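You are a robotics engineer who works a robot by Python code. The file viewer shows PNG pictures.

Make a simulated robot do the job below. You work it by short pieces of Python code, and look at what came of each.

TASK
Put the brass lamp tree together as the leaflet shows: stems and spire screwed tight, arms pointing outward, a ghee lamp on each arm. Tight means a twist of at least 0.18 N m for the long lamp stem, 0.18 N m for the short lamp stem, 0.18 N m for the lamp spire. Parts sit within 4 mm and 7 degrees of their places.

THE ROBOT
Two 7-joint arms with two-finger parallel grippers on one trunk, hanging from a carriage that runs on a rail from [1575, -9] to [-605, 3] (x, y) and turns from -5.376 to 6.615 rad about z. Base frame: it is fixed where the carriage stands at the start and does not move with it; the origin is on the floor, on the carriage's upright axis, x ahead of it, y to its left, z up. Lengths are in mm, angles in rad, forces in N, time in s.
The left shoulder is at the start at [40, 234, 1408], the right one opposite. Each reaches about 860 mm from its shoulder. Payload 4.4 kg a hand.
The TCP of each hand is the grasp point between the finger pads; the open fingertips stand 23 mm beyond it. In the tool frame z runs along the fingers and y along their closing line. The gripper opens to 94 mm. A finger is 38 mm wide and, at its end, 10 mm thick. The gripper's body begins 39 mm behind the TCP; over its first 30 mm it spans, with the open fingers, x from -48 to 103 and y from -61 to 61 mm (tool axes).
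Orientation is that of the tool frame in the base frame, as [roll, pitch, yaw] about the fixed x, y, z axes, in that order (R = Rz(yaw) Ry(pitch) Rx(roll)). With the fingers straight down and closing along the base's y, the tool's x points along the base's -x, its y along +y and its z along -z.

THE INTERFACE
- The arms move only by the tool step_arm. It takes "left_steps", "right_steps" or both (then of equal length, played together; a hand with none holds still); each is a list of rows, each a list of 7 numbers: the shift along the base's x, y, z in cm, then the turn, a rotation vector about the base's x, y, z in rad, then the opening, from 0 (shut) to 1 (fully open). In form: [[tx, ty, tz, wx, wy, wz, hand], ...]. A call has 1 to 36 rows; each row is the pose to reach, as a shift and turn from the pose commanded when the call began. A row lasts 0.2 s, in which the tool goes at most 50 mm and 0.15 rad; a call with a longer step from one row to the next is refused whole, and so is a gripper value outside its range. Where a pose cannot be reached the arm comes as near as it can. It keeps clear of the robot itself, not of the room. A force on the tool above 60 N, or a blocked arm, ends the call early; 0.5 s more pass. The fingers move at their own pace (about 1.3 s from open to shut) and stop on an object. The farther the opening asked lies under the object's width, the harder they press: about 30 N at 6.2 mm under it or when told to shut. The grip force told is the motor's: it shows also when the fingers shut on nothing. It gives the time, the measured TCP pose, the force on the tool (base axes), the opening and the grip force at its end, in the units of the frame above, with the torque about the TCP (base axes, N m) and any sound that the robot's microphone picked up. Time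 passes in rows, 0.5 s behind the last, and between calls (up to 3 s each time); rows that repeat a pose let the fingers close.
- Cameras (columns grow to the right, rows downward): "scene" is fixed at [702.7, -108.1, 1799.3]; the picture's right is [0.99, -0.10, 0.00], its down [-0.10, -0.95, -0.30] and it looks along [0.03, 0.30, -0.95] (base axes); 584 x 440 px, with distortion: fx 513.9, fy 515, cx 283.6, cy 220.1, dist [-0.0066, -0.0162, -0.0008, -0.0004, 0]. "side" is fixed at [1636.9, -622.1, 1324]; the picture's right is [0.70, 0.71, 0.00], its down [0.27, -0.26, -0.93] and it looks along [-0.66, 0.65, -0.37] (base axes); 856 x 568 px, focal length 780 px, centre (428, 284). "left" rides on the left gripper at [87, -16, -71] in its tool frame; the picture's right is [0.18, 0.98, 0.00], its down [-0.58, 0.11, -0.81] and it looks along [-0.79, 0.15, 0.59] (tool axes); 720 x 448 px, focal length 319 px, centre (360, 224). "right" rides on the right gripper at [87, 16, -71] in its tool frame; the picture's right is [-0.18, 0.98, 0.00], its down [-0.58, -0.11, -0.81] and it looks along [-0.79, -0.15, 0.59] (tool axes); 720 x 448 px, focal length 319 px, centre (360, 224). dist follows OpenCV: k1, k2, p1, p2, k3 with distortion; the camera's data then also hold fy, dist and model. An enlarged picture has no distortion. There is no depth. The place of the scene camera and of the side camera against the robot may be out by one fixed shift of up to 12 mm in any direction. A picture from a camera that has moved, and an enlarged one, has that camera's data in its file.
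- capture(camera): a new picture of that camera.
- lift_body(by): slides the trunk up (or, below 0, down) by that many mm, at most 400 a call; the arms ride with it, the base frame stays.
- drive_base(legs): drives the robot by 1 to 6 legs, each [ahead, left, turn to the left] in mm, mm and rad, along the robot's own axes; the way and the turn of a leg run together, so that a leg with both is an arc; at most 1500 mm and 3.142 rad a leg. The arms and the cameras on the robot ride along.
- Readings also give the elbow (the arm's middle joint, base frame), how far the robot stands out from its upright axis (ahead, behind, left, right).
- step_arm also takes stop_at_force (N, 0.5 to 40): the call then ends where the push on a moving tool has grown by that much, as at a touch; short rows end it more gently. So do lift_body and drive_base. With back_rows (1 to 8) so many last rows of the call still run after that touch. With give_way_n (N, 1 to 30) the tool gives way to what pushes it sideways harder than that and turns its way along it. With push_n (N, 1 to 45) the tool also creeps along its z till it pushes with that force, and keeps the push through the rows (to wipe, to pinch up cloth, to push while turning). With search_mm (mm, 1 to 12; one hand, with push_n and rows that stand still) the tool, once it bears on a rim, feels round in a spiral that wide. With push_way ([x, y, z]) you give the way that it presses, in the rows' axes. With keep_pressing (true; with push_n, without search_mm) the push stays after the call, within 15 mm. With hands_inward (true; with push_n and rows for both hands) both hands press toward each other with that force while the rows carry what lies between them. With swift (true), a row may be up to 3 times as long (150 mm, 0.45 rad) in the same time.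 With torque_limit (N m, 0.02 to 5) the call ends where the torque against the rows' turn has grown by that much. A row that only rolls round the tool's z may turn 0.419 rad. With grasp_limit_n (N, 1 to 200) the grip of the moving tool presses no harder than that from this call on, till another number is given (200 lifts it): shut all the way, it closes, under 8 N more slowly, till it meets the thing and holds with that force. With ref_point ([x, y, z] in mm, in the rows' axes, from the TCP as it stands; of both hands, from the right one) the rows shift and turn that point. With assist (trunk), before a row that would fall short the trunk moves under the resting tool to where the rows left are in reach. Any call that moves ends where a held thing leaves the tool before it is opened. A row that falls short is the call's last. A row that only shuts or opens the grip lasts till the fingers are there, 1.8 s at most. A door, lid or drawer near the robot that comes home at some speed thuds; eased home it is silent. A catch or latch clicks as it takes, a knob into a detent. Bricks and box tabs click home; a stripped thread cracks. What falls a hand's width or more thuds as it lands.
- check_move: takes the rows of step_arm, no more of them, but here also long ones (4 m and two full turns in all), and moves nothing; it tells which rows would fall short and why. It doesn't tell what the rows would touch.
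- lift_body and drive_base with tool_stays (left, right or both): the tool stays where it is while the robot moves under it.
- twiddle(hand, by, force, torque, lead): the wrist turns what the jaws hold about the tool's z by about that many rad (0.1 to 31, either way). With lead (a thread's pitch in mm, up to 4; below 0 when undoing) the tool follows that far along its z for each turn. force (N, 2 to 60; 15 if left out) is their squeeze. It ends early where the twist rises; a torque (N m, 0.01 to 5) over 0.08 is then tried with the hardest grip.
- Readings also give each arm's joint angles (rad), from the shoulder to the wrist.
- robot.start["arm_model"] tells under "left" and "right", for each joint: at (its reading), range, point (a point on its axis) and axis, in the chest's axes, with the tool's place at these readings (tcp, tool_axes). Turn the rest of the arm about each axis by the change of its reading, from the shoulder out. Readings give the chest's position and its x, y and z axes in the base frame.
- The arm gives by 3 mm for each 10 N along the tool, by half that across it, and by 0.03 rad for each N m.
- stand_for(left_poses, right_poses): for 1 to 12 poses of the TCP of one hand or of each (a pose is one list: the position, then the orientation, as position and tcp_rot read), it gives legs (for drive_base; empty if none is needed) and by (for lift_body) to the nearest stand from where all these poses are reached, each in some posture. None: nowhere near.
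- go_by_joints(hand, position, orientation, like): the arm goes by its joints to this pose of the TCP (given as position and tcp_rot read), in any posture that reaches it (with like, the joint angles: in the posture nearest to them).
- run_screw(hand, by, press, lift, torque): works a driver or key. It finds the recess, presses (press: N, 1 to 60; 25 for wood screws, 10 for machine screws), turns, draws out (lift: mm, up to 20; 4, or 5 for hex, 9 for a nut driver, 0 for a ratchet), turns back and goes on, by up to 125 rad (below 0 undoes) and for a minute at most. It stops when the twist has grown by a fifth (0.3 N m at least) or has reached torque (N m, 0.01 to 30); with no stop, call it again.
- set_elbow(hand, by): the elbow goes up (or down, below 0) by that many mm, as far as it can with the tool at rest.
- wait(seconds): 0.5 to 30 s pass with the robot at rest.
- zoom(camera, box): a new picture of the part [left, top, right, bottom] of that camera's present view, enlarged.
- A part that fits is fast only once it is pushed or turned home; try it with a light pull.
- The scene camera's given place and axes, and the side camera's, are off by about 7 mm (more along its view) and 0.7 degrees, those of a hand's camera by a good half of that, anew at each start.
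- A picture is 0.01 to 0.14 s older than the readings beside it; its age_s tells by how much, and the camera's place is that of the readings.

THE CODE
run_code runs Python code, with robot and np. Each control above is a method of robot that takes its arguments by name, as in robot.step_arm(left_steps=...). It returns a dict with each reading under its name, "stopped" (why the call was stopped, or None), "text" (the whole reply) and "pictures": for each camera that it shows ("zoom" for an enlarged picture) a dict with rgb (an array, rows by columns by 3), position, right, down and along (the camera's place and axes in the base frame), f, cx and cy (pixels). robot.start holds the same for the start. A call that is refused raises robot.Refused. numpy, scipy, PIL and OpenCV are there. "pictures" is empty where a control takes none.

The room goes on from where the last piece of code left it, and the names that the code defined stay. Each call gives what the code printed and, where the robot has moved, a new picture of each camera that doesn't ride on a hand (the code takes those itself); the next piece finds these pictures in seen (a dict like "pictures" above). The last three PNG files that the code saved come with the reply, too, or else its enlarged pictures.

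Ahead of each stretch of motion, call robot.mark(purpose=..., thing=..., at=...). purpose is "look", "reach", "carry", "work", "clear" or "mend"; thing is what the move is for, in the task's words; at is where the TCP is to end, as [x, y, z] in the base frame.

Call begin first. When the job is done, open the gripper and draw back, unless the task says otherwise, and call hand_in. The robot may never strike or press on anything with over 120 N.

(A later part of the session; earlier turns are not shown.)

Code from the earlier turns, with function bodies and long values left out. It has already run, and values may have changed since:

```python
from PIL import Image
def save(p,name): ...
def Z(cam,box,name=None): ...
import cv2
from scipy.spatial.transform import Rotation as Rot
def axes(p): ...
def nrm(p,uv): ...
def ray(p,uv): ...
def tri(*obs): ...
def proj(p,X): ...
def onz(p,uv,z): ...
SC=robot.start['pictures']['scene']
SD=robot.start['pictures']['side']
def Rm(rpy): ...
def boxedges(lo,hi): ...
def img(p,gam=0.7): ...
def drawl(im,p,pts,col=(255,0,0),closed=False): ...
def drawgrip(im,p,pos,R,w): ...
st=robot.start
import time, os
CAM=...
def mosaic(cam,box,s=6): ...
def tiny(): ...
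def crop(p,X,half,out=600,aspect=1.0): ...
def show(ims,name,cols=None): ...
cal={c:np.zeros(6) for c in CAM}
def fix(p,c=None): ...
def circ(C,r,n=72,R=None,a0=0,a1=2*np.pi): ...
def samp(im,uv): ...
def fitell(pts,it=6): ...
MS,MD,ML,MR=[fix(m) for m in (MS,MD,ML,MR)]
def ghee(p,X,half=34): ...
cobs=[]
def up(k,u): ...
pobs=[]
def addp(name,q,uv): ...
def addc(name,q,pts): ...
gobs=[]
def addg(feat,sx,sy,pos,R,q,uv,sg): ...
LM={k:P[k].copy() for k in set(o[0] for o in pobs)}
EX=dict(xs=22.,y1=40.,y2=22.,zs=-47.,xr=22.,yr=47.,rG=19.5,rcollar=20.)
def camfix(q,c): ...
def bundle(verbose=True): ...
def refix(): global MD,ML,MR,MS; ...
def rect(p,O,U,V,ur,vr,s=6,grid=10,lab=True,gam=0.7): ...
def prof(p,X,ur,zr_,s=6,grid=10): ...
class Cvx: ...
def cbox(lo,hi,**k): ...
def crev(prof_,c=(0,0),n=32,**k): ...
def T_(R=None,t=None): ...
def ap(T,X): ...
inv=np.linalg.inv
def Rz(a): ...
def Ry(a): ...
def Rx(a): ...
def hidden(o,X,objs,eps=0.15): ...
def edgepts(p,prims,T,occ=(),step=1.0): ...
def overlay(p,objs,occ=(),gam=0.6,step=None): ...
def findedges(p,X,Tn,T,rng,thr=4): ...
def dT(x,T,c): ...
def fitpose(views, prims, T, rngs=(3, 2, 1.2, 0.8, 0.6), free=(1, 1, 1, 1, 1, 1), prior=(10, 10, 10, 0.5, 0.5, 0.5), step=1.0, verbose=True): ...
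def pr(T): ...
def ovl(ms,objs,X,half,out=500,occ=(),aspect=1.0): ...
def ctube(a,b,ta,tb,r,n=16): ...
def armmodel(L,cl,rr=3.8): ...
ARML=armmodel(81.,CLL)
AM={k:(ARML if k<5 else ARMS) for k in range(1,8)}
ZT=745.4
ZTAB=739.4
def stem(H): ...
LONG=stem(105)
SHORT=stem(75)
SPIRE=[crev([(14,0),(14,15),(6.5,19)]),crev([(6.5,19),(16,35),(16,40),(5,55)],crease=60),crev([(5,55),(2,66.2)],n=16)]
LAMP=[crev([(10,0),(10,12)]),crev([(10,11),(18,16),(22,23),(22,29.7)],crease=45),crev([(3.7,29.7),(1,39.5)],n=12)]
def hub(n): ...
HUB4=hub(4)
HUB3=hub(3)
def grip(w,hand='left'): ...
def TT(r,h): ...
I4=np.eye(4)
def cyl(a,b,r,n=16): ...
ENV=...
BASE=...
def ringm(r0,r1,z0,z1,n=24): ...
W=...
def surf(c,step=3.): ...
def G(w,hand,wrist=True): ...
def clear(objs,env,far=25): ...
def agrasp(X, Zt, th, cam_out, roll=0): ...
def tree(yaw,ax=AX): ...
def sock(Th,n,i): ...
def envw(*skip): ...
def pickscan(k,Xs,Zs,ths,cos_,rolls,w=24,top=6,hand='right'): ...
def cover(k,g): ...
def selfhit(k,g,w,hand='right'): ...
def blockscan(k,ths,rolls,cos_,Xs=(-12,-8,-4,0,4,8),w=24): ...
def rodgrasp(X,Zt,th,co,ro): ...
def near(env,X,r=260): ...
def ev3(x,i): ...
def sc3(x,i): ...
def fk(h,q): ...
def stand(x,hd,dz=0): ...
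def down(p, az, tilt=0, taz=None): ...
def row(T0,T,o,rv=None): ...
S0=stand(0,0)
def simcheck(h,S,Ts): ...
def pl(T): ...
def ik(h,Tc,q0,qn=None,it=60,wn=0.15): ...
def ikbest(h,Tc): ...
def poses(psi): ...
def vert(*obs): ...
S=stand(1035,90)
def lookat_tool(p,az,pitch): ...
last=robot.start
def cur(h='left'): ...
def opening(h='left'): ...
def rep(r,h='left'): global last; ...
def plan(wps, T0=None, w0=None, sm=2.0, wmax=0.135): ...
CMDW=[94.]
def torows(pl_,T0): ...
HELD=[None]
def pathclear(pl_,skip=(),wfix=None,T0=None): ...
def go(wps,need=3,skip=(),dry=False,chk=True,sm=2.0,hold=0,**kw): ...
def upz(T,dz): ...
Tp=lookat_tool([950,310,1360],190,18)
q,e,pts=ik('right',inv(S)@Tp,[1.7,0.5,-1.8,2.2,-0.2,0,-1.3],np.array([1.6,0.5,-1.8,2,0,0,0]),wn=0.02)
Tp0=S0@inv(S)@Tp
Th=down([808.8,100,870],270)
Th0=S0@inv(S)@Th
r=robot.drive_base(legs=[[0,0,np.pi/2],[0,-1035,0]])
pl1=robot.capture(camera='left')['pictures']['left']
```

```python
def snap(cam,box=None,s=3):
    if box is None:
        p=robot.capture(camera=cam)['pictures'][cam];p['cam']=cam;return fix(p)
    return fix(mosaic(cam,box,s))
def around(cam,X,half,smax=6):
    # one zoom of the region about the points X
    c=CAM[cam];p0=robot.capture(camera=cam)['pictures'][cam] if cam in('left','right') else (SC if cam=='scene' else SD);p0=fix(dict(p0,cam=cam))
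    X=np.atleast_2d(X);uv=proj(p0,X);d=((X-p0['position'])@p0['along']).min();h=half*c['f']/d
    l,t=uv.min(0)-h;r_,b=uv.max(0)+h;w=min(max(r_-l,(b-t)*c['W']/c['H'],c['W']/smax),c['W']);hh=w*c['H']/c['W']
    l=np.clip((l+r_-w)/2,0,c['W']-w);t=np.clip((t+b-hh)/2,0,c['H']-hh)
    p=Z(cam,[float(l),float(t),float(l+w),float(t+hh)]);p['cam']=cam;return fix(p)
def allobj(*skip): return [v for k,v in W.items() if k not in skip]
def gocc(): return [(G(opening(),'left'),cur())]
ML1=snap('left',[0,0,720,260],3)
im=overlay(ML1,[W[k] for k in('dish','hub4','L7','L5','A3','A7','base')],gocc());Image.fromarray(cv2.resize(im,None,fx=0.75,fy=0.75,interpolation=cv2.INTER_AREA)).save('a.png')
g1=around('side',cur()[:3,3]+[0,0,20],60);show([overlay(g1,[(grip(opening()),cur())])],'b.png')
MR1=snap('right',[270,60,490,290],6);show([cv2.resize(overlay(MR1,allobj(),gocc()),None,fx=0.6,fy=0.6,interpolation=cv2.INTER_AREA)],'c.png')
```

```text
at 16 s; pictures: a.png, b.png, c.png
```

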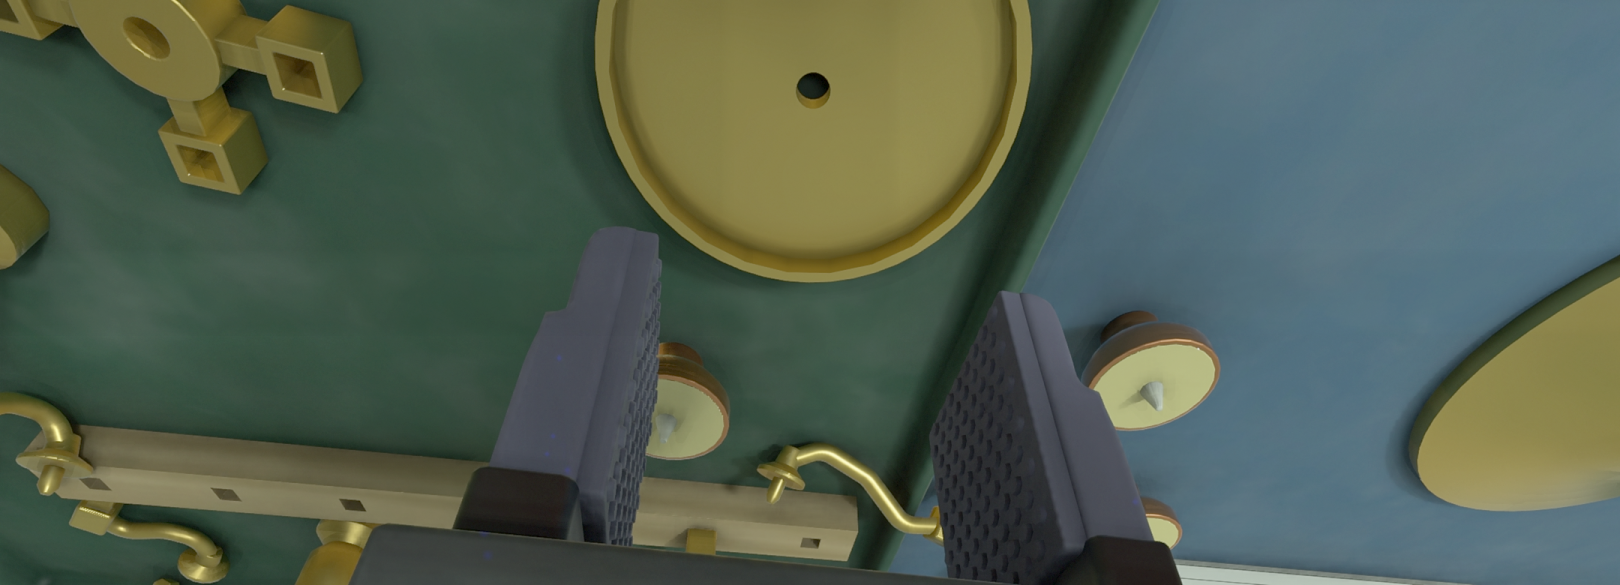

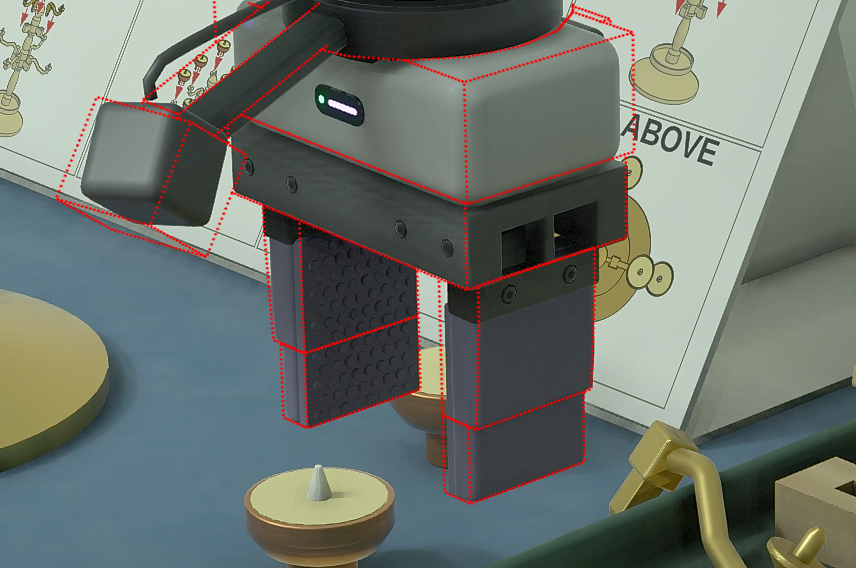

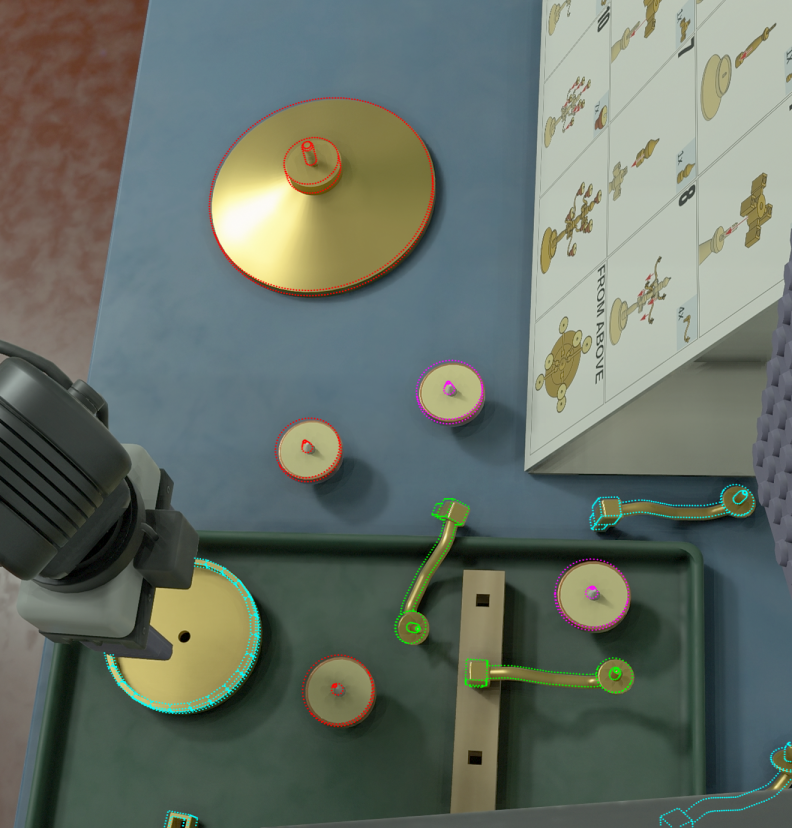

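```python
def gocc(own=True,w=None):
    g=G(opening() if w is None else w,'left');return [(g[:9] if own else g,cur())]
def cring(r,z,n=48):
    c=crev([(r,z-0.02),(r,z)],n=n);c.E=c.E[(np.abs(c.E[:,2]-z)<1e-6)&(np.abs(c.E[:,5]-z)<1e-6)];return c
DISHV=[crev([(52,0),(52,11)],n=48),cring(48.4,11.03)]   # outer shape, inner rim edge
HOLE=[cring(4.35,4,24)]
LAMPV=LAMP[:2]+[cring(20.1,29.75)]+LAMP[2:]
occ=gocc()
for k,m in(('dish',DISHV),('hub4',HUB4),('L7',LAMPV),('A3',ARML),('base',BASE)):
    T=fitpose([(ML1,occ)],m,W[k][1],free=(1,1,1,0,0,0),rngs=(2,1.2,0.8,0.6));print(k,T[:3,3]-W[k][1][:3,3])
T=fitpose([(ML1,occ),(MS,()),(MD,())],HOLE,W['dish'][1],free=(1,1,1,0,0,0),rngs=(2,1.2,0.8,0.6),step=0.5);print('hole',T[:3,3],T[:3,3]-W['dish'][1][:3,3])
T=fitpose([(MS,()),(MD,())],DISHV,W['dish'][1],free=(1,1,1,0,0,0),rngs=(2,1.2,0.8,0.6));print('dish fixed cams',T[:3,3])
im=overlay(ML1,[(DISHV,W['dish'][1]),W['hub4'],(LAMPV,W['L7'][1]),W['A3'],W['A7'],W['base']],occ);Image.fromarray(cv2.resize(im,None,fx=0.75,fy=0.75,interpolation=cv2.INTER_AREA)).save('a.png')
```

```text
fit n [401] med [0.09] sd [0.05 0.15 0.18] [0. 0. 0.]
dish [-0.98 -0.98  0.11]
  fit n [530] med [0.13] sd [0.27 0.21 0.37] [0. 0. 0.]
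hub4 [-1.13 -0.68 -0.39]
  fit n [380] med [0.13] sd [0.37 0.37 0.44] [0. 0. 0.]
L7 [-0.74 -1.16 -0.54]
  fit n [339] med [0.38] sd [0.26 0.98 0.76] [0. 0. 0.]
A3 [-2.45 12.24 -9.92]
  fit n [353] med [0.15] sd [0.66 0.47 0.45] [0. 0. 0.]
base [ 1.74 -1.99  1.09]
  fit n [31, 48, 48] med [0.3, 0.06, 0.05] sd [0.11 0.1  0.12] [0. 0. 0.]
hole [809.06 105.27 754.64] [0.25 0.01 0.11]
  fit n [786, 807] med [0.09, 0.07] sd [0.03 0.03 0.04] [0. 0. 0.]
dish fixed cams [809.1  105.24 754.67]
at 16 s; pictures: a.png
```

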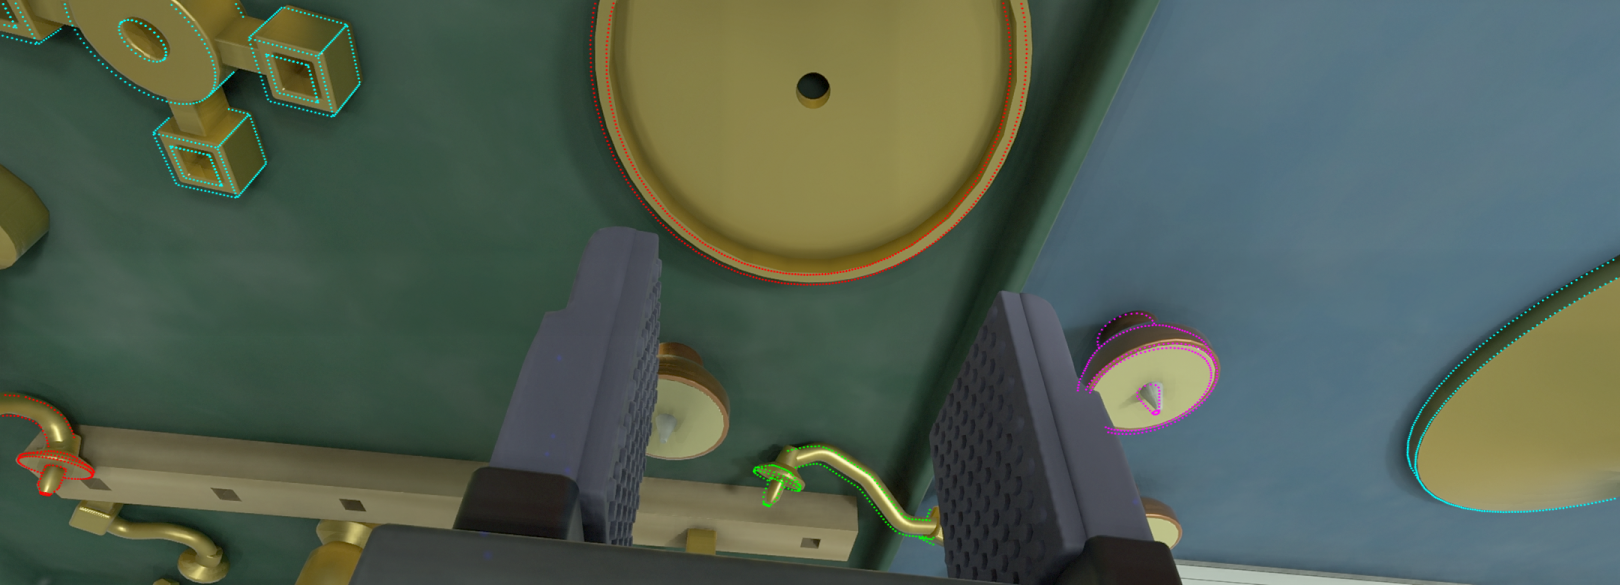

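```python
V={};FAC=[]
def rv2m(w): return cv2.Rodrigues(np.asarray(w,float))[0]
def prior(name,x0,sg):
    V[name]=np.array(x0,float);x0=np.array(x0,float);sg=np.array(sg,float);FAC.append(([name],lambda x:(x-x0)/sg,None,'prior '+name))
for c in('left','right'): prior('c'+c,np.zeros(6),[2.5]*3+[0.0045]*3);V['c'+c]=cal[c].copy()
prior('shift',np.zeros(3),[5]*3)
for c,p_ in(('scene',SC),('side',SD)):
    V['c'+c]=cal[c].copy();FAC.append((['c'+c,'shift'],lambda x,s,A0=axes(p_):np.r_[(x[:3]-A0@s)/[4,4,7],x[3:]/0.008],None,'prior '+c))
V['none']=np.zeros(6);FAC.append((['none'],lambda x:x*1e5,None,'none'))
SHOT={'none':np.zeros(3)}
def shot(h,r=None):
    r=last if r is None else r;n='s%s%.1f'%(h[0],0 if r is st else r['t'])
    if h=='right' and r is not st: n='sright'
    if n not in V: prior(n,np.zeros(6),[0.4]*3+[0.001]*3);SHOT[n]=np.array(r[h+'_position'],float)
    return n
def camof(q,c,s,sn):
    A=rv2m(c[3:])@q['A0'];o=q['pos0']+q['A0'].T@c[:3];R=rv2m(s[3:]);return SHOT[sn]+R@(o-SHOT[sn])+s[:3],A@R.T
def pj(q,o,A,X):
    c=(X-o)@A.T;return c[...,:2]/c[...,2:]*q['f']+[q['cx'],q['cy']],c[...,2]
def sof(q,r=None): return shot(q['cam'],r) if q['cam'] in('left','right') else 'none'
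for n in LM: V['p'+n]=LM[n].copy()
exn=list(EX);V['ex']=np.array([EX[e] for e in exn]);ei={e:i for i,e in enumerate(exn)}
for n,q,uv in pobs:
    sn=sof(q,st)
    def f(c,s,X,q=q,uv=uv,sn=sn): u,d=pj(q,*camof(q,c,s,sn),X);return (u-uv)*d/q['f']/0.3
    FAC.append((['c'+q['cam'],sn,'p'+n],f,2,n+q['cam']))
for n,q,pts in cobs:
    sn=sof(q,st)
    def f(c,s,C,E,q=q,pts=pts,sn=sn,k=ei['rG' if n[0]=='G' else 'r'+n]):
        o,A=camof(q,c,s,sn);d=np.c_[(pts-[q['cx'],q['cy']])/q['f'],np.ones(len(pts))]@A;X=o+d*((C[2]-o[2])/d[:,2])[:,None]
        return (np.linalg.norm(X[:,:2]-C[:2],axis=1)-E[k])/0.3*np.sqrt(3/len(pts))
    FAC.append((['c'+q['cam'],sn,'p'+n,'ex'],f,2,n+q['cam']))
def gfac(f_,sx,sy,pos,R,q,uv,sg,sn):
    own=q['cam'] in('left','right')
    def f(c,s,E):
        l={'s1':E[[ei['xs'],ei['y1'],ei['zs']]],'s2':E[[ei['xs'],ei['y2'],ei['zs']]],'rc':np.array([E[ei['xr']],E[ei['yr']],-39]),'tip':np.array([19,47,23])}[f_]
        X=pos+s[:3]+rv2m(s[3:])@R@(l*[sx,sy,1]);return (pj(q,*camof(q,c,s if own else np.zeros(6),sn),X)[0]-uv)/sg
    FAC.append((['c'+q['cam'],sn,'ex'],f,2,f_+q['cam']))
for f_,sx,sy,pos,R,q,uv,sg in gobs: gfac(f_,sx,sy,pos,R,q,uv,sg,shot('left' if pos[1]>100 else 'right',st))
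for g in(('G1','G2','G4','G5'),('G3','G6','G7'),('r1','r3','r4'),('x1','x2'),('b1','b2')):
    FAC.append((['p'+n for n in g],lambda *X:(np.array(X)[:,2]-np.array(X)[:,2].mean())/0.15,None,'lev'))
FAC.append((['pstud','pcollar'],lambda a,b:(a-b)[:2]/0.15,None,'vert'));FAC.append((['ex'],lambda E:np.array([(E[ei['xs']]-E[ei['xr']]-0.5)/0.7]),None,'xs'))
OB={}
def obj(name,T,free=(1,1,1,0,0,0)):
    OB[name]=T.copy();prior('o'+name,np.zeros(6),np.where(free,[20]*3+[0.3]*3,[0.01]*3+[1e-4]*3))
def objT(name,x=None): return dT(V['o'+name] if x is None else x,OB[name],OB[name][:3,3])
def addview(name,prims,p,occ=(),r=None,sg=0.2,neff=10,free=(1,1,1,0,0,0),rngs=(2,1.2,0.7,0.5),step=1.0):
    sn=sof(p,r);T=fitpose([(p,occ)],prims,objT(name),free=free,prior=(1.5,1.5,1.5,.03,.03,.03),rngs=rngs,verbose=False,step=step);_,_,X,u,n,sc=fitpose.D[0]
    e=((proj(p,ap(T,X))-u)*n).sum(1)/sc;k=np.where(np.abs(e)<0.45)[0];k=k[::max(1,len(k)//150)];X,u,n,sc=X[k],u[k],n[k],sc[k];q={a:b for a,b in p.items() if a!='rgb'};w=np.sqrt(neff/len(k))/sg
    def f(c,s,x): return ((pj(q,*camof(q,c,s,sn),ap(objT(name,x),X))[0]-u)*n).sum(1)/sc*w
    FAC.append((['c'+p['cam'],sn,'o'+name],f,2,name+p['cam']))
def solve(it=5,show_=()):
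    names=list(V);off=np.cumsum([0]+[len(V[n]) for n in names]);ix={n:np.arange(off[i],off[i+1]) for i,n in enumerate(names)}
    for _ in range(it):
        H=np.eye(off[-1])*1e-9;b=np.zeros(off[-1]);bad=[]
        for ns,f,rob,lab in FAC:
            xs=[V[n] for n in ns];r0=f(*xs);J=[]
            for i,n in enumerate(ns):
                for j in range(len(xs[i])):
                    x=list(xs);x[i]=xs[i].copy();x[i][j]+=1e-5;J.append((f(*x)-r0)/1e-5)
            J=np.array(J).T;nr=np.linalg.norm(r0);w=1 if rob is None else 1/(1+(nr/(2*rob))**2);id_=np.concatenate([ix[n] for n in ns])
            H[np.ix_(id_,id_)]+=w*J.T@J;b[id_]+=w*J.T@r0
            if nr>3.2: bad.append((lab,round(float(nr),1)))
        d=-np.linalg.solve(H,b)
        for n in names: V[n]=V[n]+d[ix[n]]
    sd=np.sqrt(np.diag(inv(H)));print('bad',bad)
    for c in CAM: cal[c]=V['c'+c].copy();print(c,cal[c][:3],np.degrees(cal[c][3:]),'sd',sd[ix['c'+c]][:3],np.degrees(sd[ix['c'+c]][3:]))
    for n in show_: print(n,objT(n[1:])[:3,3] if n[0]=='o' else V[n][:3],sd[ix[n]][:3])
    refix()
SH0=(MS,MD)
MR1=fix(MR1)
for k,m,fr in(('dish',DISHV,(1,1,1,0,0,0)),('hub4',HUB4,(1,1,1,0,0,1)),('L7',LAMPV,(1,1,1,0,0,0)),('base',BASE,(1,1,1,0,0,0)),('L4',LAMPV,(1,1,1,0,0,0)),('L6',LAMPV,(1,1,1,0,0,0))):
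    obj(k,W[k][1],fr)
    for m_ in SH0: addview(k,m,m_,allobj(k),st)
    if k in('dish','hub4','L7','base'): addview(k,m,ML1,gocc(),sg=0.2 if k in('dish','hub4') else 0.4)
    if k!='hub4': addview(k,m,MR1,gocc(False),sg=0.3,rngs=(3,2,1,0.7))
sl=shot('left')
for f_,sy,uv in(('s1',1,(249,167)),('s2',1,(292,184)),('s2',-1,(401,229)),('s1',-1,(447,247))): gfac(f_,1,sy,cur()[:3,3],cur()[:3,:3],{a:b for a,b in g1.items() if a!='rgb'},np.array(uv,float),1.2,sl)
t0=time.time();solve(show_=('odish','obase','pstud',sl,'sright'));print(time.time()-t0,dict(zip(exn,V['ex'].round(2))));tiny()
```

```text
bad [('collarside', 4.5), ('L7side', 3.2), ('L4side', 3.3), ('L6right', 11.9)]
scene [-9.67 -6.27  3.03] [-0.11  0.2  -0.64] sd [1.36 1.65 0.51] [0.09 0.07 0.05]
side [-0.17 -0.28 -2.63] [ 0.02  0.02 -0.35] sd [1.33 0.7  0.79] [0.03 0.06 0.03]
left [ 0.17  3.76 -4.47] [ 0.05 -0.19  0.09] sd [0.19 0.25 0.28] [0.06 0.06 0.07]
right [-1.61 -2.88  1.33] [ 0.19 -0.32  0.34] sd [0.16 0.23 0.3 ] [0.05 0.05 0.06]
odish [808.17 105.1  754.73] [0.31 0.34 0.33]
obase [457.82 166.88 740.57] [0.35 0.36 0.35]
pstud [457.69 166.83 798.5 ] [0.37 0.39 0.42]
sl15.7 [0.48 0.09 0.53] [0.29 0.34 0.26]
sright [-0.32 -0.21 -0.2 ] [0.33 0.36 0.36]
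1.3293216228485107 {'xs': np.float64(26.7), 'y1': np.float64(39.05), 'y2': np.float64(21.38), 'zs': np.float64(-47.87), 'xr': np.float64(25.93), 'yr': np.float64(46.73), 'rG': np.float64(20.06), 'rcollar': np.float64(20.09)}
at 16 s; pictures: t.png
```

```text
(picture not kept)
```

```python
MODV={'dish':DISHV,'long':LONG,'short':SHORT,'spire':SPIRE,'hub4':HUB4,'hub3':HUB3,**{'L%d'%i:LAMPV for i in range(1,8)},**{'A%d'%i:AM[i] for i in range(1,8)}}
W0=dict(W);MOVED=set()
def refit_all():
    for k,m in MODV.items():
        if k in MOVED: continue
        fr=(1,1,1,1,1,1) if k[0]=='A' else (1,1,1,0,0,k[0]=='h')
        occ=[v for n,v in W0.items() if n!=k and np.linalg.norm(v[1][:2,3]-W0[k][1][:2,3])<220]+[ENV['rim'],ENV['rack']]
        T=fitpose([(MS,occ),(MD,occ)],m,W[k][1],free=fr,rngs=(2,1.2,0.7,0.5),verbose=False);print(k,T[:3,3],T[:3,3]-W[k][1][:3,3],end='; ');W[k]=(W[k][0],T)
    print()
refit_all()
ML1=fix(ML1);Td=fitpose([(ML1,gocc())],DISHV,W['dish'][1],free=(1,1,1,0,0,0),prior=(3,3,0.5,1,1,1),rngs=(1.5,0.8,0.5));print(Td[:3,3])
Tg=down(Td[:3,3]+[0,0,4+23+0.7],270)
robot.mark(purpose='reach',thing='lamp dish',at=list(Tg[:3,3]))
r=go([(upz(Tg,22),58,35),(Tg,58,10)],need=0.2)
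```

```text
dish [808.21 105.12 754.71] [-0.6  -0.15  0.18]; long [1047.36  175.35  746.04] [-0.64 -0.79  0.64]; short [991.49 331.44 745.61] [-0.45 -0.43  0.21]; spire [1151.96  139.62  745.64] [-1.28 -1.07  0.24]; hub4 [962.08 114.04 745.6 ] [-1.05 -0.48  0.08]; hub3 [1042.85   98.44  745.67] [-1.17 -0.64  0.1 ]; L1 [1132.26   42.86  745.2 ] [-1.35 -0.81 -0.11]; L2 [1152.9   299.23  745.17] [-0.74 -1.11 -0.21]; L3 [991.85 476.35 739.21] [-0.15 -1.02 -0.3 ]; L4 [777.04 367.77 745.17] [-0.1  -0.5  -0.23]; L5 [843.89 214.6  745.2 ] [-0.69 -0.34 -0.21]; L6 [634.94 273.62 739.29] [-0.21 -0.08 -0.21]; L7 [677.64 180.53 739.29] [-0.58  0.08 -0.18]; A1 [829.7  299.37 766.43] [-0.42 -0.5  -0.18]; A2 [719.2  375.25 757.39] [-0.04 -0.43 -0.01]; A3 [718.21 276.12 757.69] [-0.38 -0.12 -0.44]; A4 [920.37 418.27 761.67] [-0.26 -0.78 -0.01]; A5 [1121.53  417.56  764.13] [-0.21 -0.88  0.42]; A6 [1104.41  333.55  752.27] [-0.5  -0.96  0.01]; A7 [1092.94  231.28  763.11] [-0.89 -0.87  0.05]; 
  fit n [401] med [0.09] sd [0.05 0.14 0.17] [0. 0. 0.]
[807.65 104.64 754.55]
rows 7 clear grip (0.5, 'dish', 0, 6) held (99,)
t 17.8 stop: None | pos [808.1 105.9 782.3] F [ 0.4 -0.7  0.7] M [-0.03  0.   -0.02] w 58.2 gf 0.0 q [-0.63  0.41 -0.41  1.87  0.06 -1.14  0.58] elb [ 656. -129. 1106.]
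   >> left joints allow a turn about the tool's z of: [5.236, -1.571]
   off [0.45 1.26 0.05] [ 0.    0.32 -0.07]
at 18 s; pictures: scene, side
```

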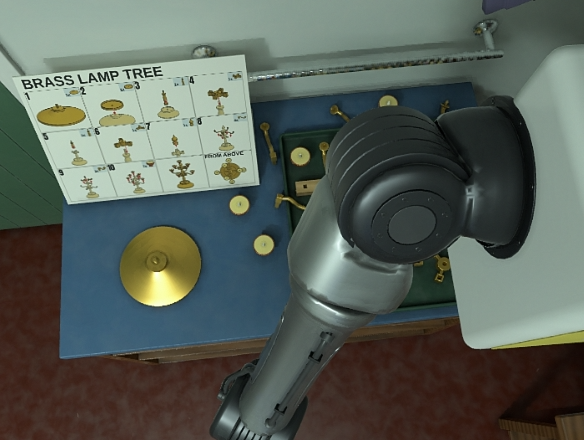

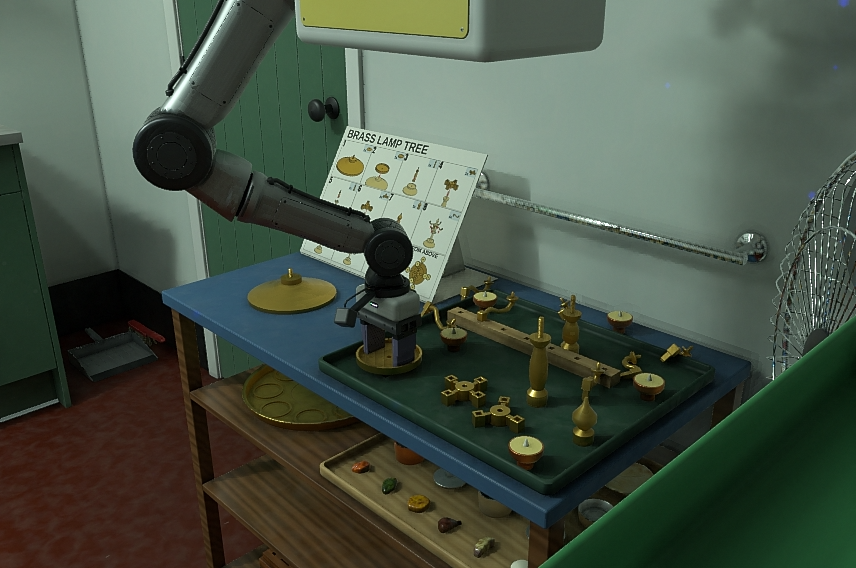

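```python
def hand(w,n=1,**kw):
    r=robot.step_arm(left_steps=[[0,0,0,0,0,0,float(np.clip(w/94,0,1))]]*n,**kw);CMDW[0]=w;return rep(r)
hand(82)
p=snap('left');g2=around('side',cur()[:3,3]-[0,0,15],40)
show([overlay(p,[(DISHV,W['dish'][1])],gocc())],'a.png');show([g2],'b.png')
```

```text
t 22.9 stop: None | pos [808.1 105.7 782.4] F [ 0.2 -0.2  0.3] M [-0.04 -0.05 -0.03] w 71.7 gf 0.2 q [-0.63  0.41 -0.41  1.87  0.06 -1.14  0.58] elb [ 656. -129. 1106.]
   >> left joints allow a turn about the tool's z of: [5.236, -1.571]
at 23 s; pictures: scene, side, a.png, b.png
```

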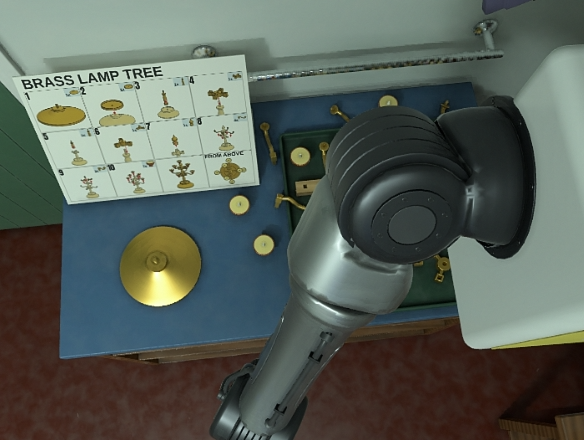

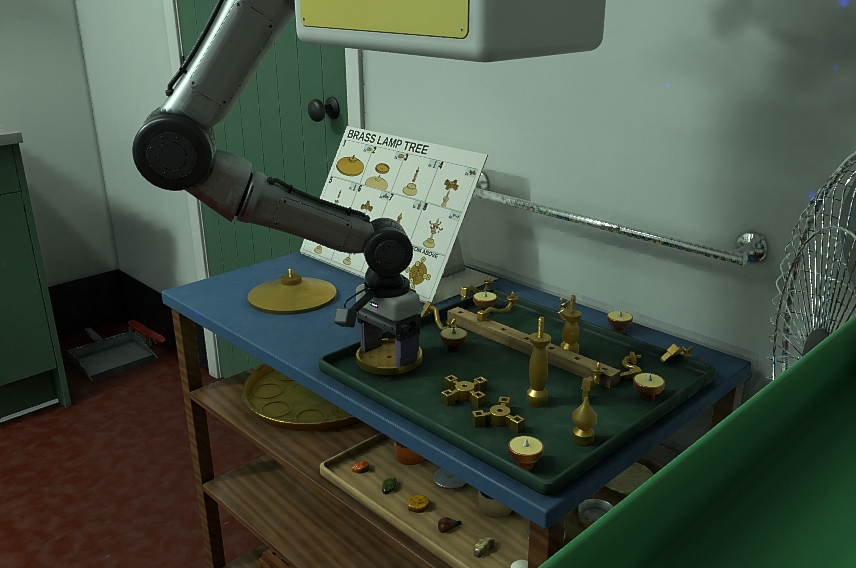

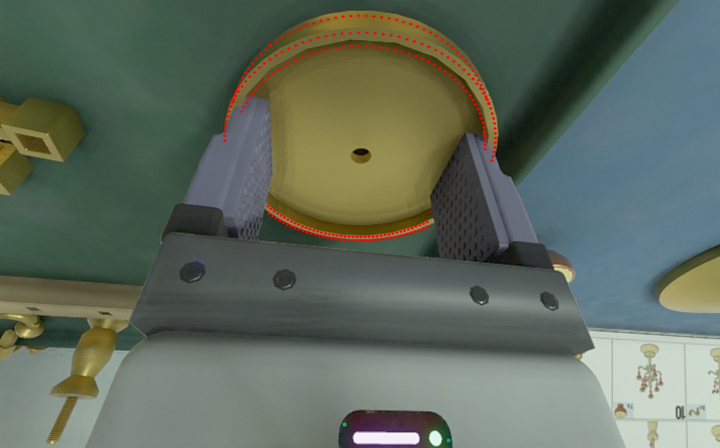

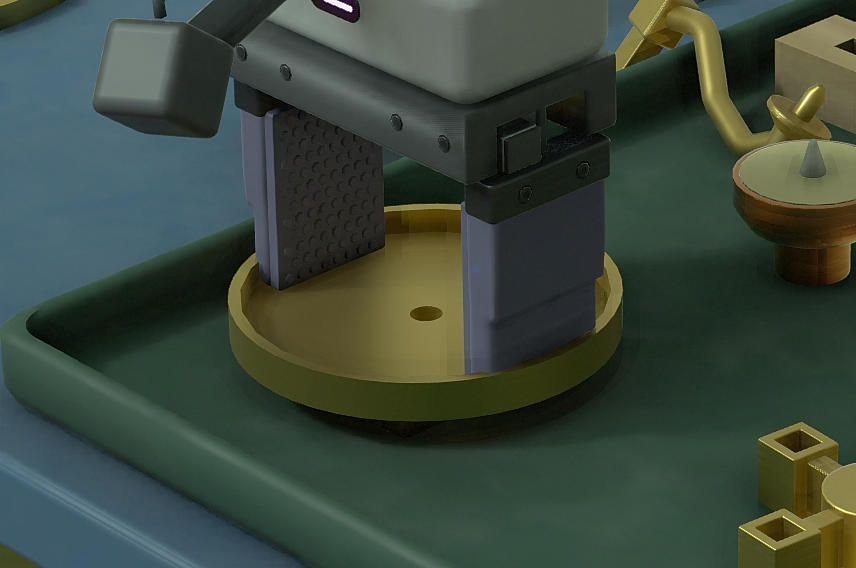

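```python
def inhand(name,model,T0,views=None,free=(1,1,1,1,1,1),prior=(3,3,3,.1,.1,.1),rngs=(2.5,1.5,0.8,0.5),extra=()):
    T=fitpose(views,model,T0,free=free,prior=prior,rngs=rngs);g=inv(cur())@T;HELD[0]=(name,g);W[name]=(W[name][0],T);MOVED.add(name);print('in hand',pr(g),'world',pr(T));return T
HELD[0]=('dish',inv(cur())@W['dish'][1]);MOVED.add('dish')
robot.mark(purpose='carry',thing='lamp dish',at=[457.7,166.8,809])
r=go([(upz(cur(),16),82,8)],need=-5,hold=2)
p=snap('left',[200,0,520,260],2.25);g2=around('side',cur()[:3,3]-[0,0,20],40)
T=inhand('dish',DISHV,cur()@HELD[0][1],[(p,gocc()),(g2,gocc(False))],free=(1,1,1,1,1,0))
show([overlay(p,[(DISHV,T)],gocc()),overlay(g2,[(DISHV,T)],gocc(False))],'a.png')
```

```text
rows 6 clear grip (14.9, 'tray', 3, 0) held (15.0, 'rim', 13, 5)
t 24.6 stop: None | pos [809.4 105.1 798.9] F [ 0.4  0.1 -2.5] M [ 0.01 -0.02  0.01] w 71.8 gf 0.1 q [-0.65  0.42 -0.4   1.93  0.06 -1.18  0.58] elb [ 653. -136. 1112.]
   >> left joints allow a turn about the tool's z of: [5.236, -1.571]
   off [ 1.3 -0.6  0.5] [ 0.    0.11 -0.  ]
  fit n [496, 577] med [0.16, 0.11] sd [0.05 0.06 0.06] [0.05 0.08 0.  ]
in hand ([-0.18, 0.58, 27.74], [-179.74, 0.0, -90.07]) world ([808.67, 105.28, 771.16], [0.26, 0.32, 0.0])
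at 25 s; pictures: scene, side, a.png
```

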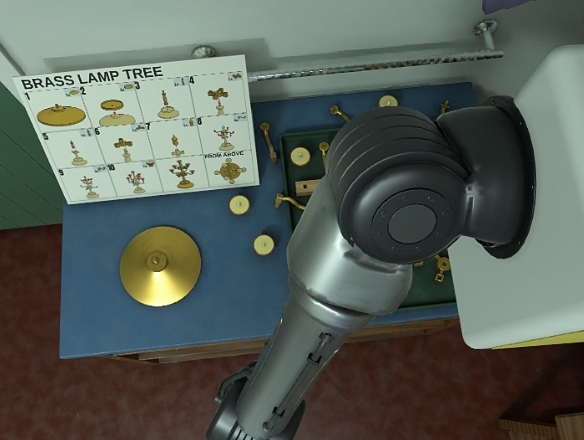

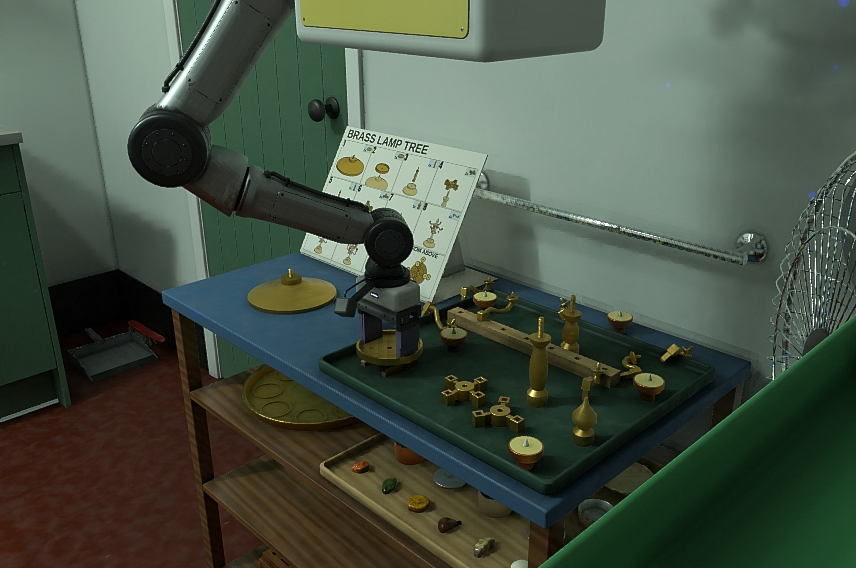

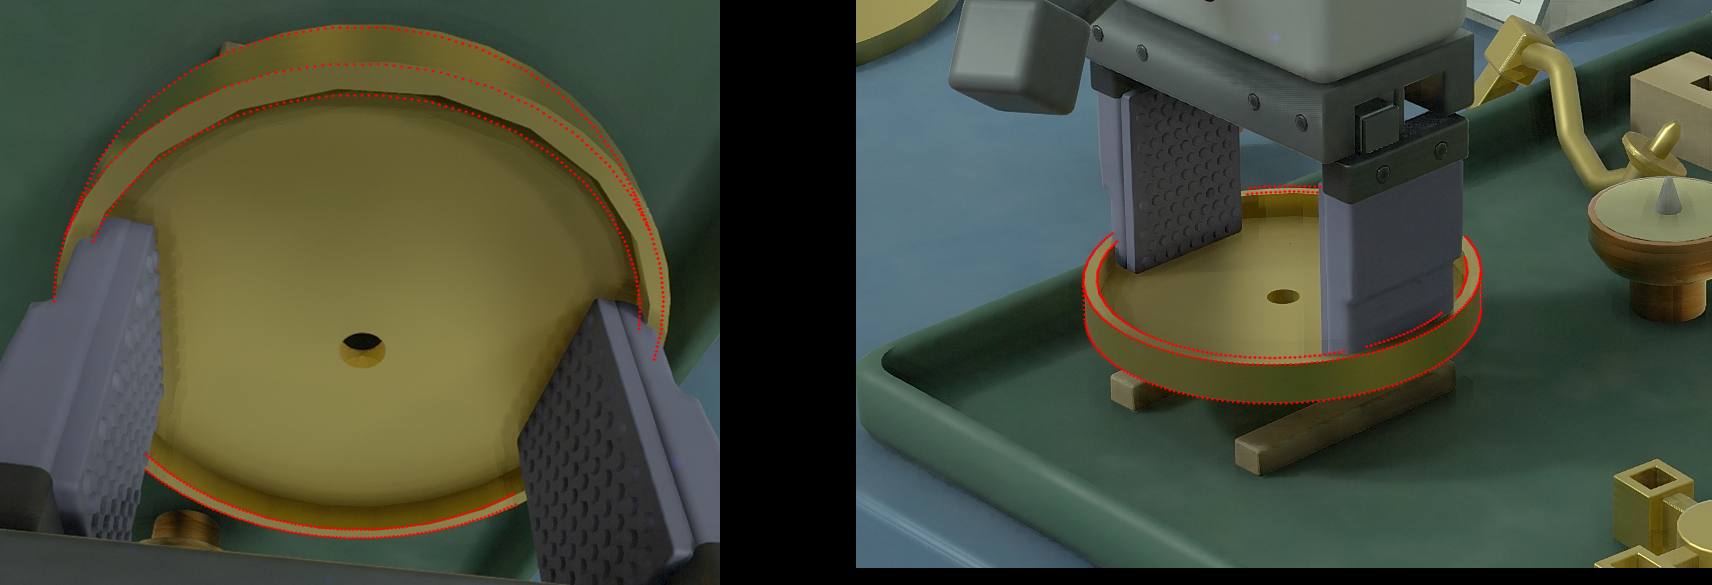

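```python
ENV['battens']=([cbox([775,60,ZT],[843,150,754.7])],I4)
Tl=fitpose([(p,gocc())],DISHV,T,free=(1,1,1,0,0,0),rngs=(1,0.6));print('left only',pr(inv(cur())@Tl))
Tl=fitpose([(p,gocc())],HOLE,T,free=(1,1,0,0,0,0),rngs=(1,0.6),step=0.4);print('hole',pr(inv(cur())@Tl))
AX=V['pstud'][:2].copy();W['base']=(BASE,T_(None,[*AX,ZTAB]))
Tt=down([*AX,798.5+4+27.7],270)
r=go([(upz(cur(),35),82,25),(upz(Tt,12),82,42),(Tt,82,10)],need=2.5)
p=snap('left',[120,0,600,260],1.5);g2=around('side',[*AX,790],75);g3=around('scene',[*AX,790],95);g4=around('right',[*AX,790],95)
show([overlay(q,[(DISHV,cur()@HELD[0][1]),W['base']],gocc(q is p)) for q in(p,g2,g3,g4)],'a.png',2)
```

```text
fit n [559] med [0.1] sd [0.05 0.05 0.08] [0. 0. 0.]
left only ([0.57, 1.12, 27.16], [-179.74, 0.0, -90.07])
  fit n [72] med [0.04] sd [0.1  0.11 0.  ] [0. 0. 0.]
hole ([-0.02, 1.24, 27.74], [-179.74, 0.0, -90.07])
rows 14 clear grip (19.2, 'base', 0, 9) held (3.8, 'base', 0, 13)
t 30.0 stop: None | pos [454.8 167.2 828. ] F [-0.3  0.3 -1.4] M [-0.01 -0.02 -0.01] w 71.8 gf 0.0 q [-0.71  1.02 -0.07  1.51  1.04 -0.77  0.01] elb [ 478.  -49. 1234.]
   >> left joints allow a turn about the tool's z of: [3.316, -5.236]
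   off [-2.89  0.37 -2.2 ] [ 0.06 -0.15 -0.01]
at 30 s; pictures: scene, side, a.png
```

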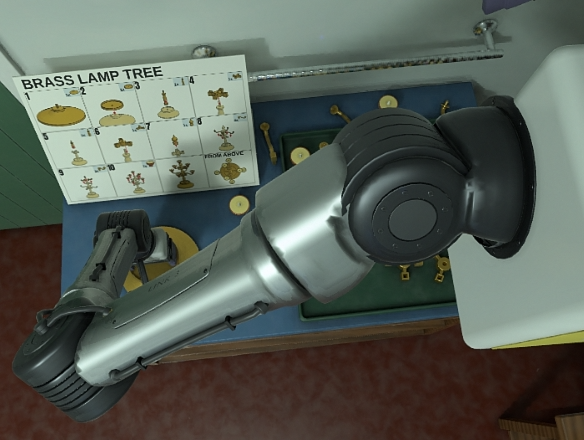

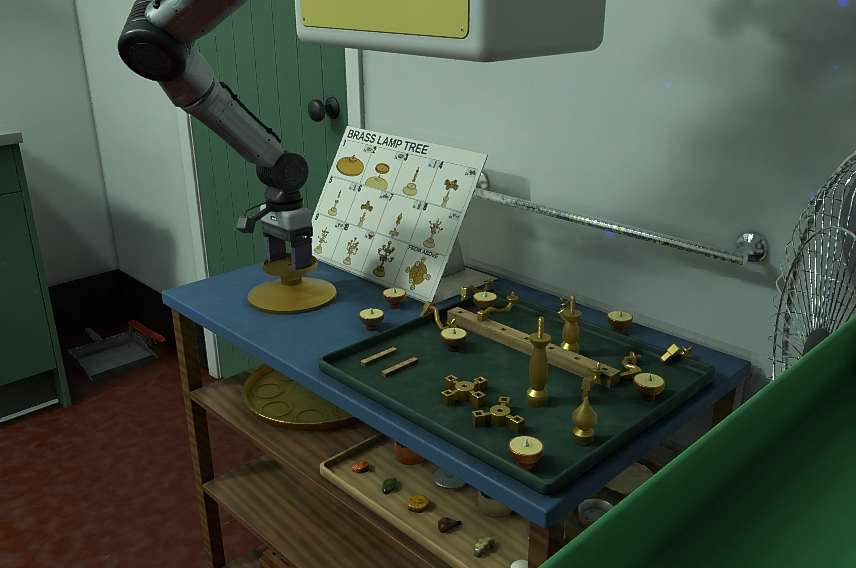

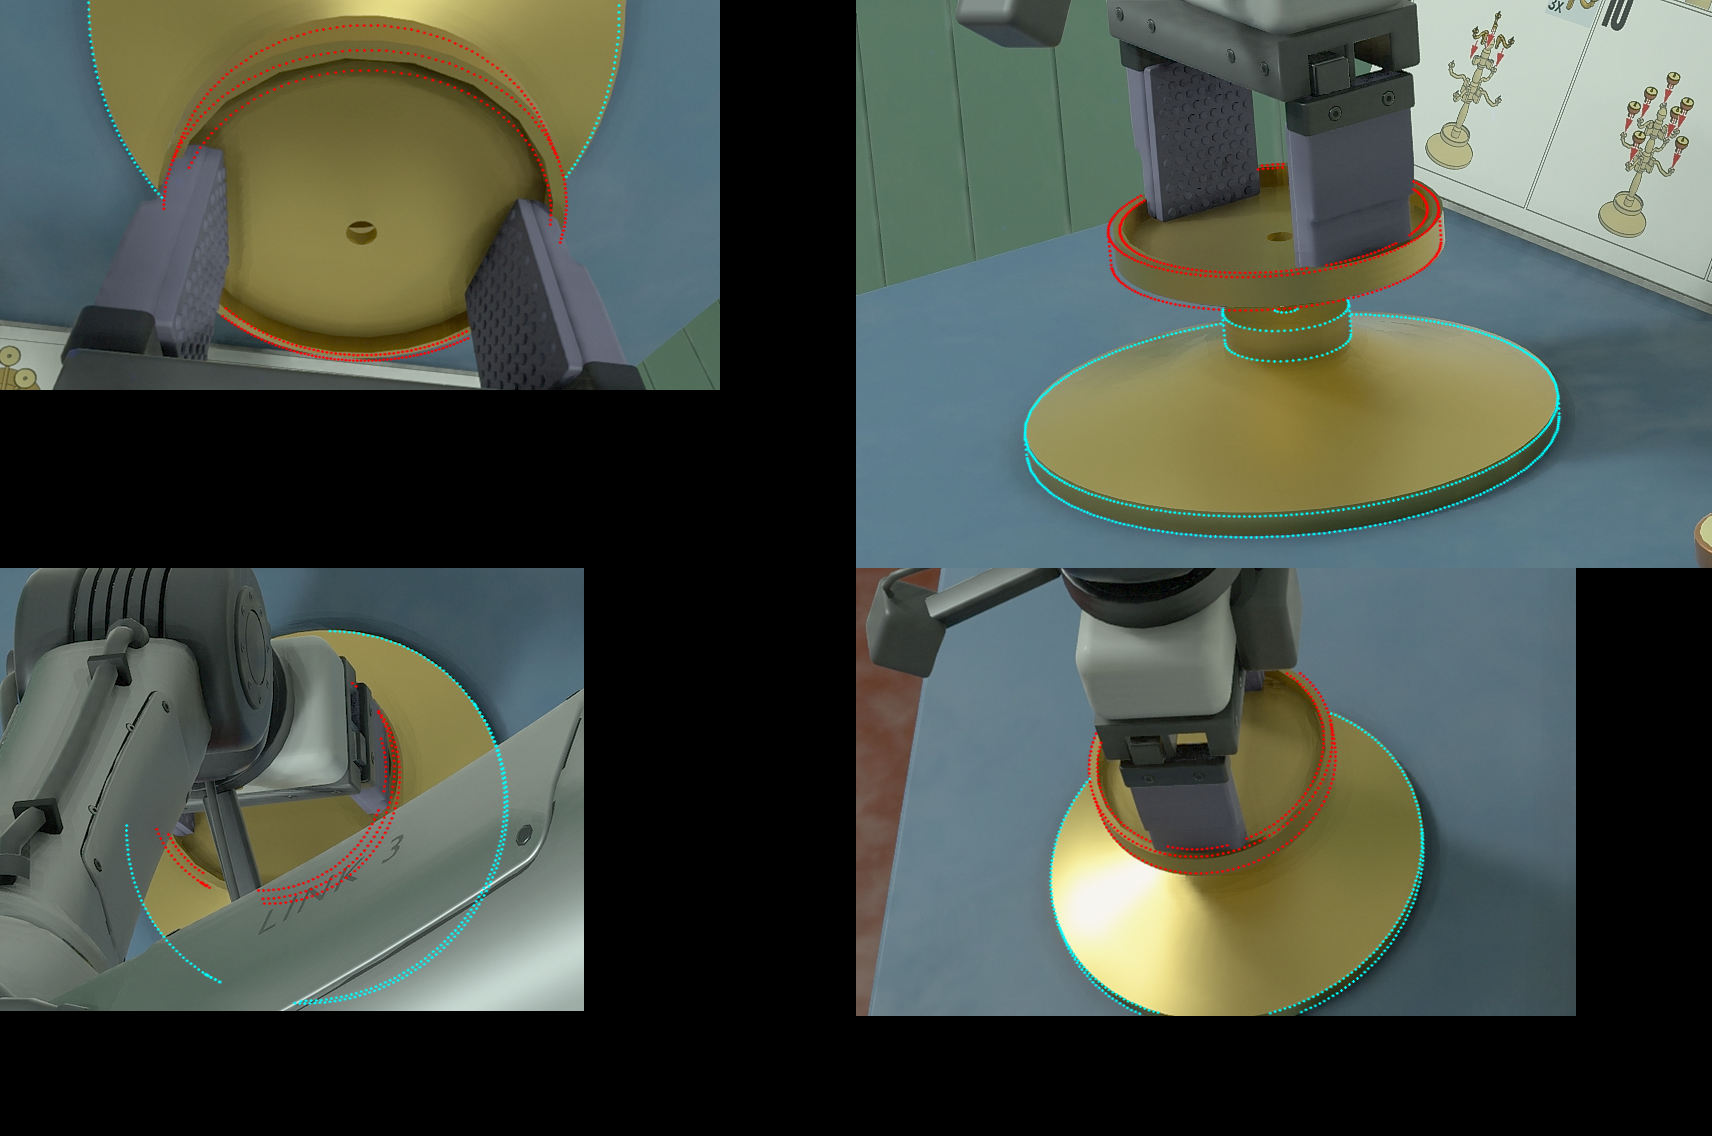

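```python
print(robot.capture(camera='side')['text'])
Td=fitpose([(p,gocc()),(g2,gocc(False)),(g4,gocc(False))],DISHV,cur()@HELD[0][1],free=(1,1,1,1,1,0),rngs=(4,3,2,1,0.6));print(pr(Td),pr(inv(cur())@Td))
for q in(p,g2,g4):
    Tq=fitpose([(q,gocc(q is p))],DISHV,Td,free=(1,1,1,1,1,0),rngs=(1.5,1,0.6),prior=(1,1,1,.1,.1,.1));print(q['cam'],pr(Tq))
Th_=fitpose([(p,gocc()),(g2,gocc(False))],HOLE,Td,free=(1,1,1,0,0,0),rngs=(1.5,1,0.6),step=0.4);print('hole',pr(Th_))
g5=around('side',[*AX,800],55);p5=around('left',[*AX,803],12)
show([overlay(q,[(DISHV+HOLE,Td),W['base']],gocc(q is p5)) for q in(g5,p5)],'a.png')
```

```text
taken
  fit n [358, 579, 581] med [0.41, 0.22, 0.17] sd [0.06 0.04 0.05] [0.08 0.08 0.  ]
([456.25, 167.65, 800.85], [-0.75, -0.63, 0.06]) ([-0.43, -1.38, 27.15], [179.19, 0.48, -90.07])
  fit n [448] med [0.13] sd [0.09 0.13 0.23] [0.19 0.14 0.  ]
left ([456.84, 168.29, 799.7], [-1.05, 1.33, 0.07])
  fit n [576] med [0.1] sd [1.07 0.72 0.48] [0.07 0.07 0.  ]
side ([455.52, 168.24, 801.14], [-0.04, -0.25, 0.06])
  fit n [582] med [0.13] sd [0.39 0.13 0.51] [0.17 0.22 0.  ]
right ([456.19, 167.82, 801.03], [-0.22, -0.09, 0.06])
  fit n [38, 57] med [0.27, 0.04] sd [0.27 0.28 0.16] [0. 0. 0.]
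hole ([456.86, 167.38, 801.7], [-0.75, -0.63, 0.06])
at 34 s; pictures: a.png
```

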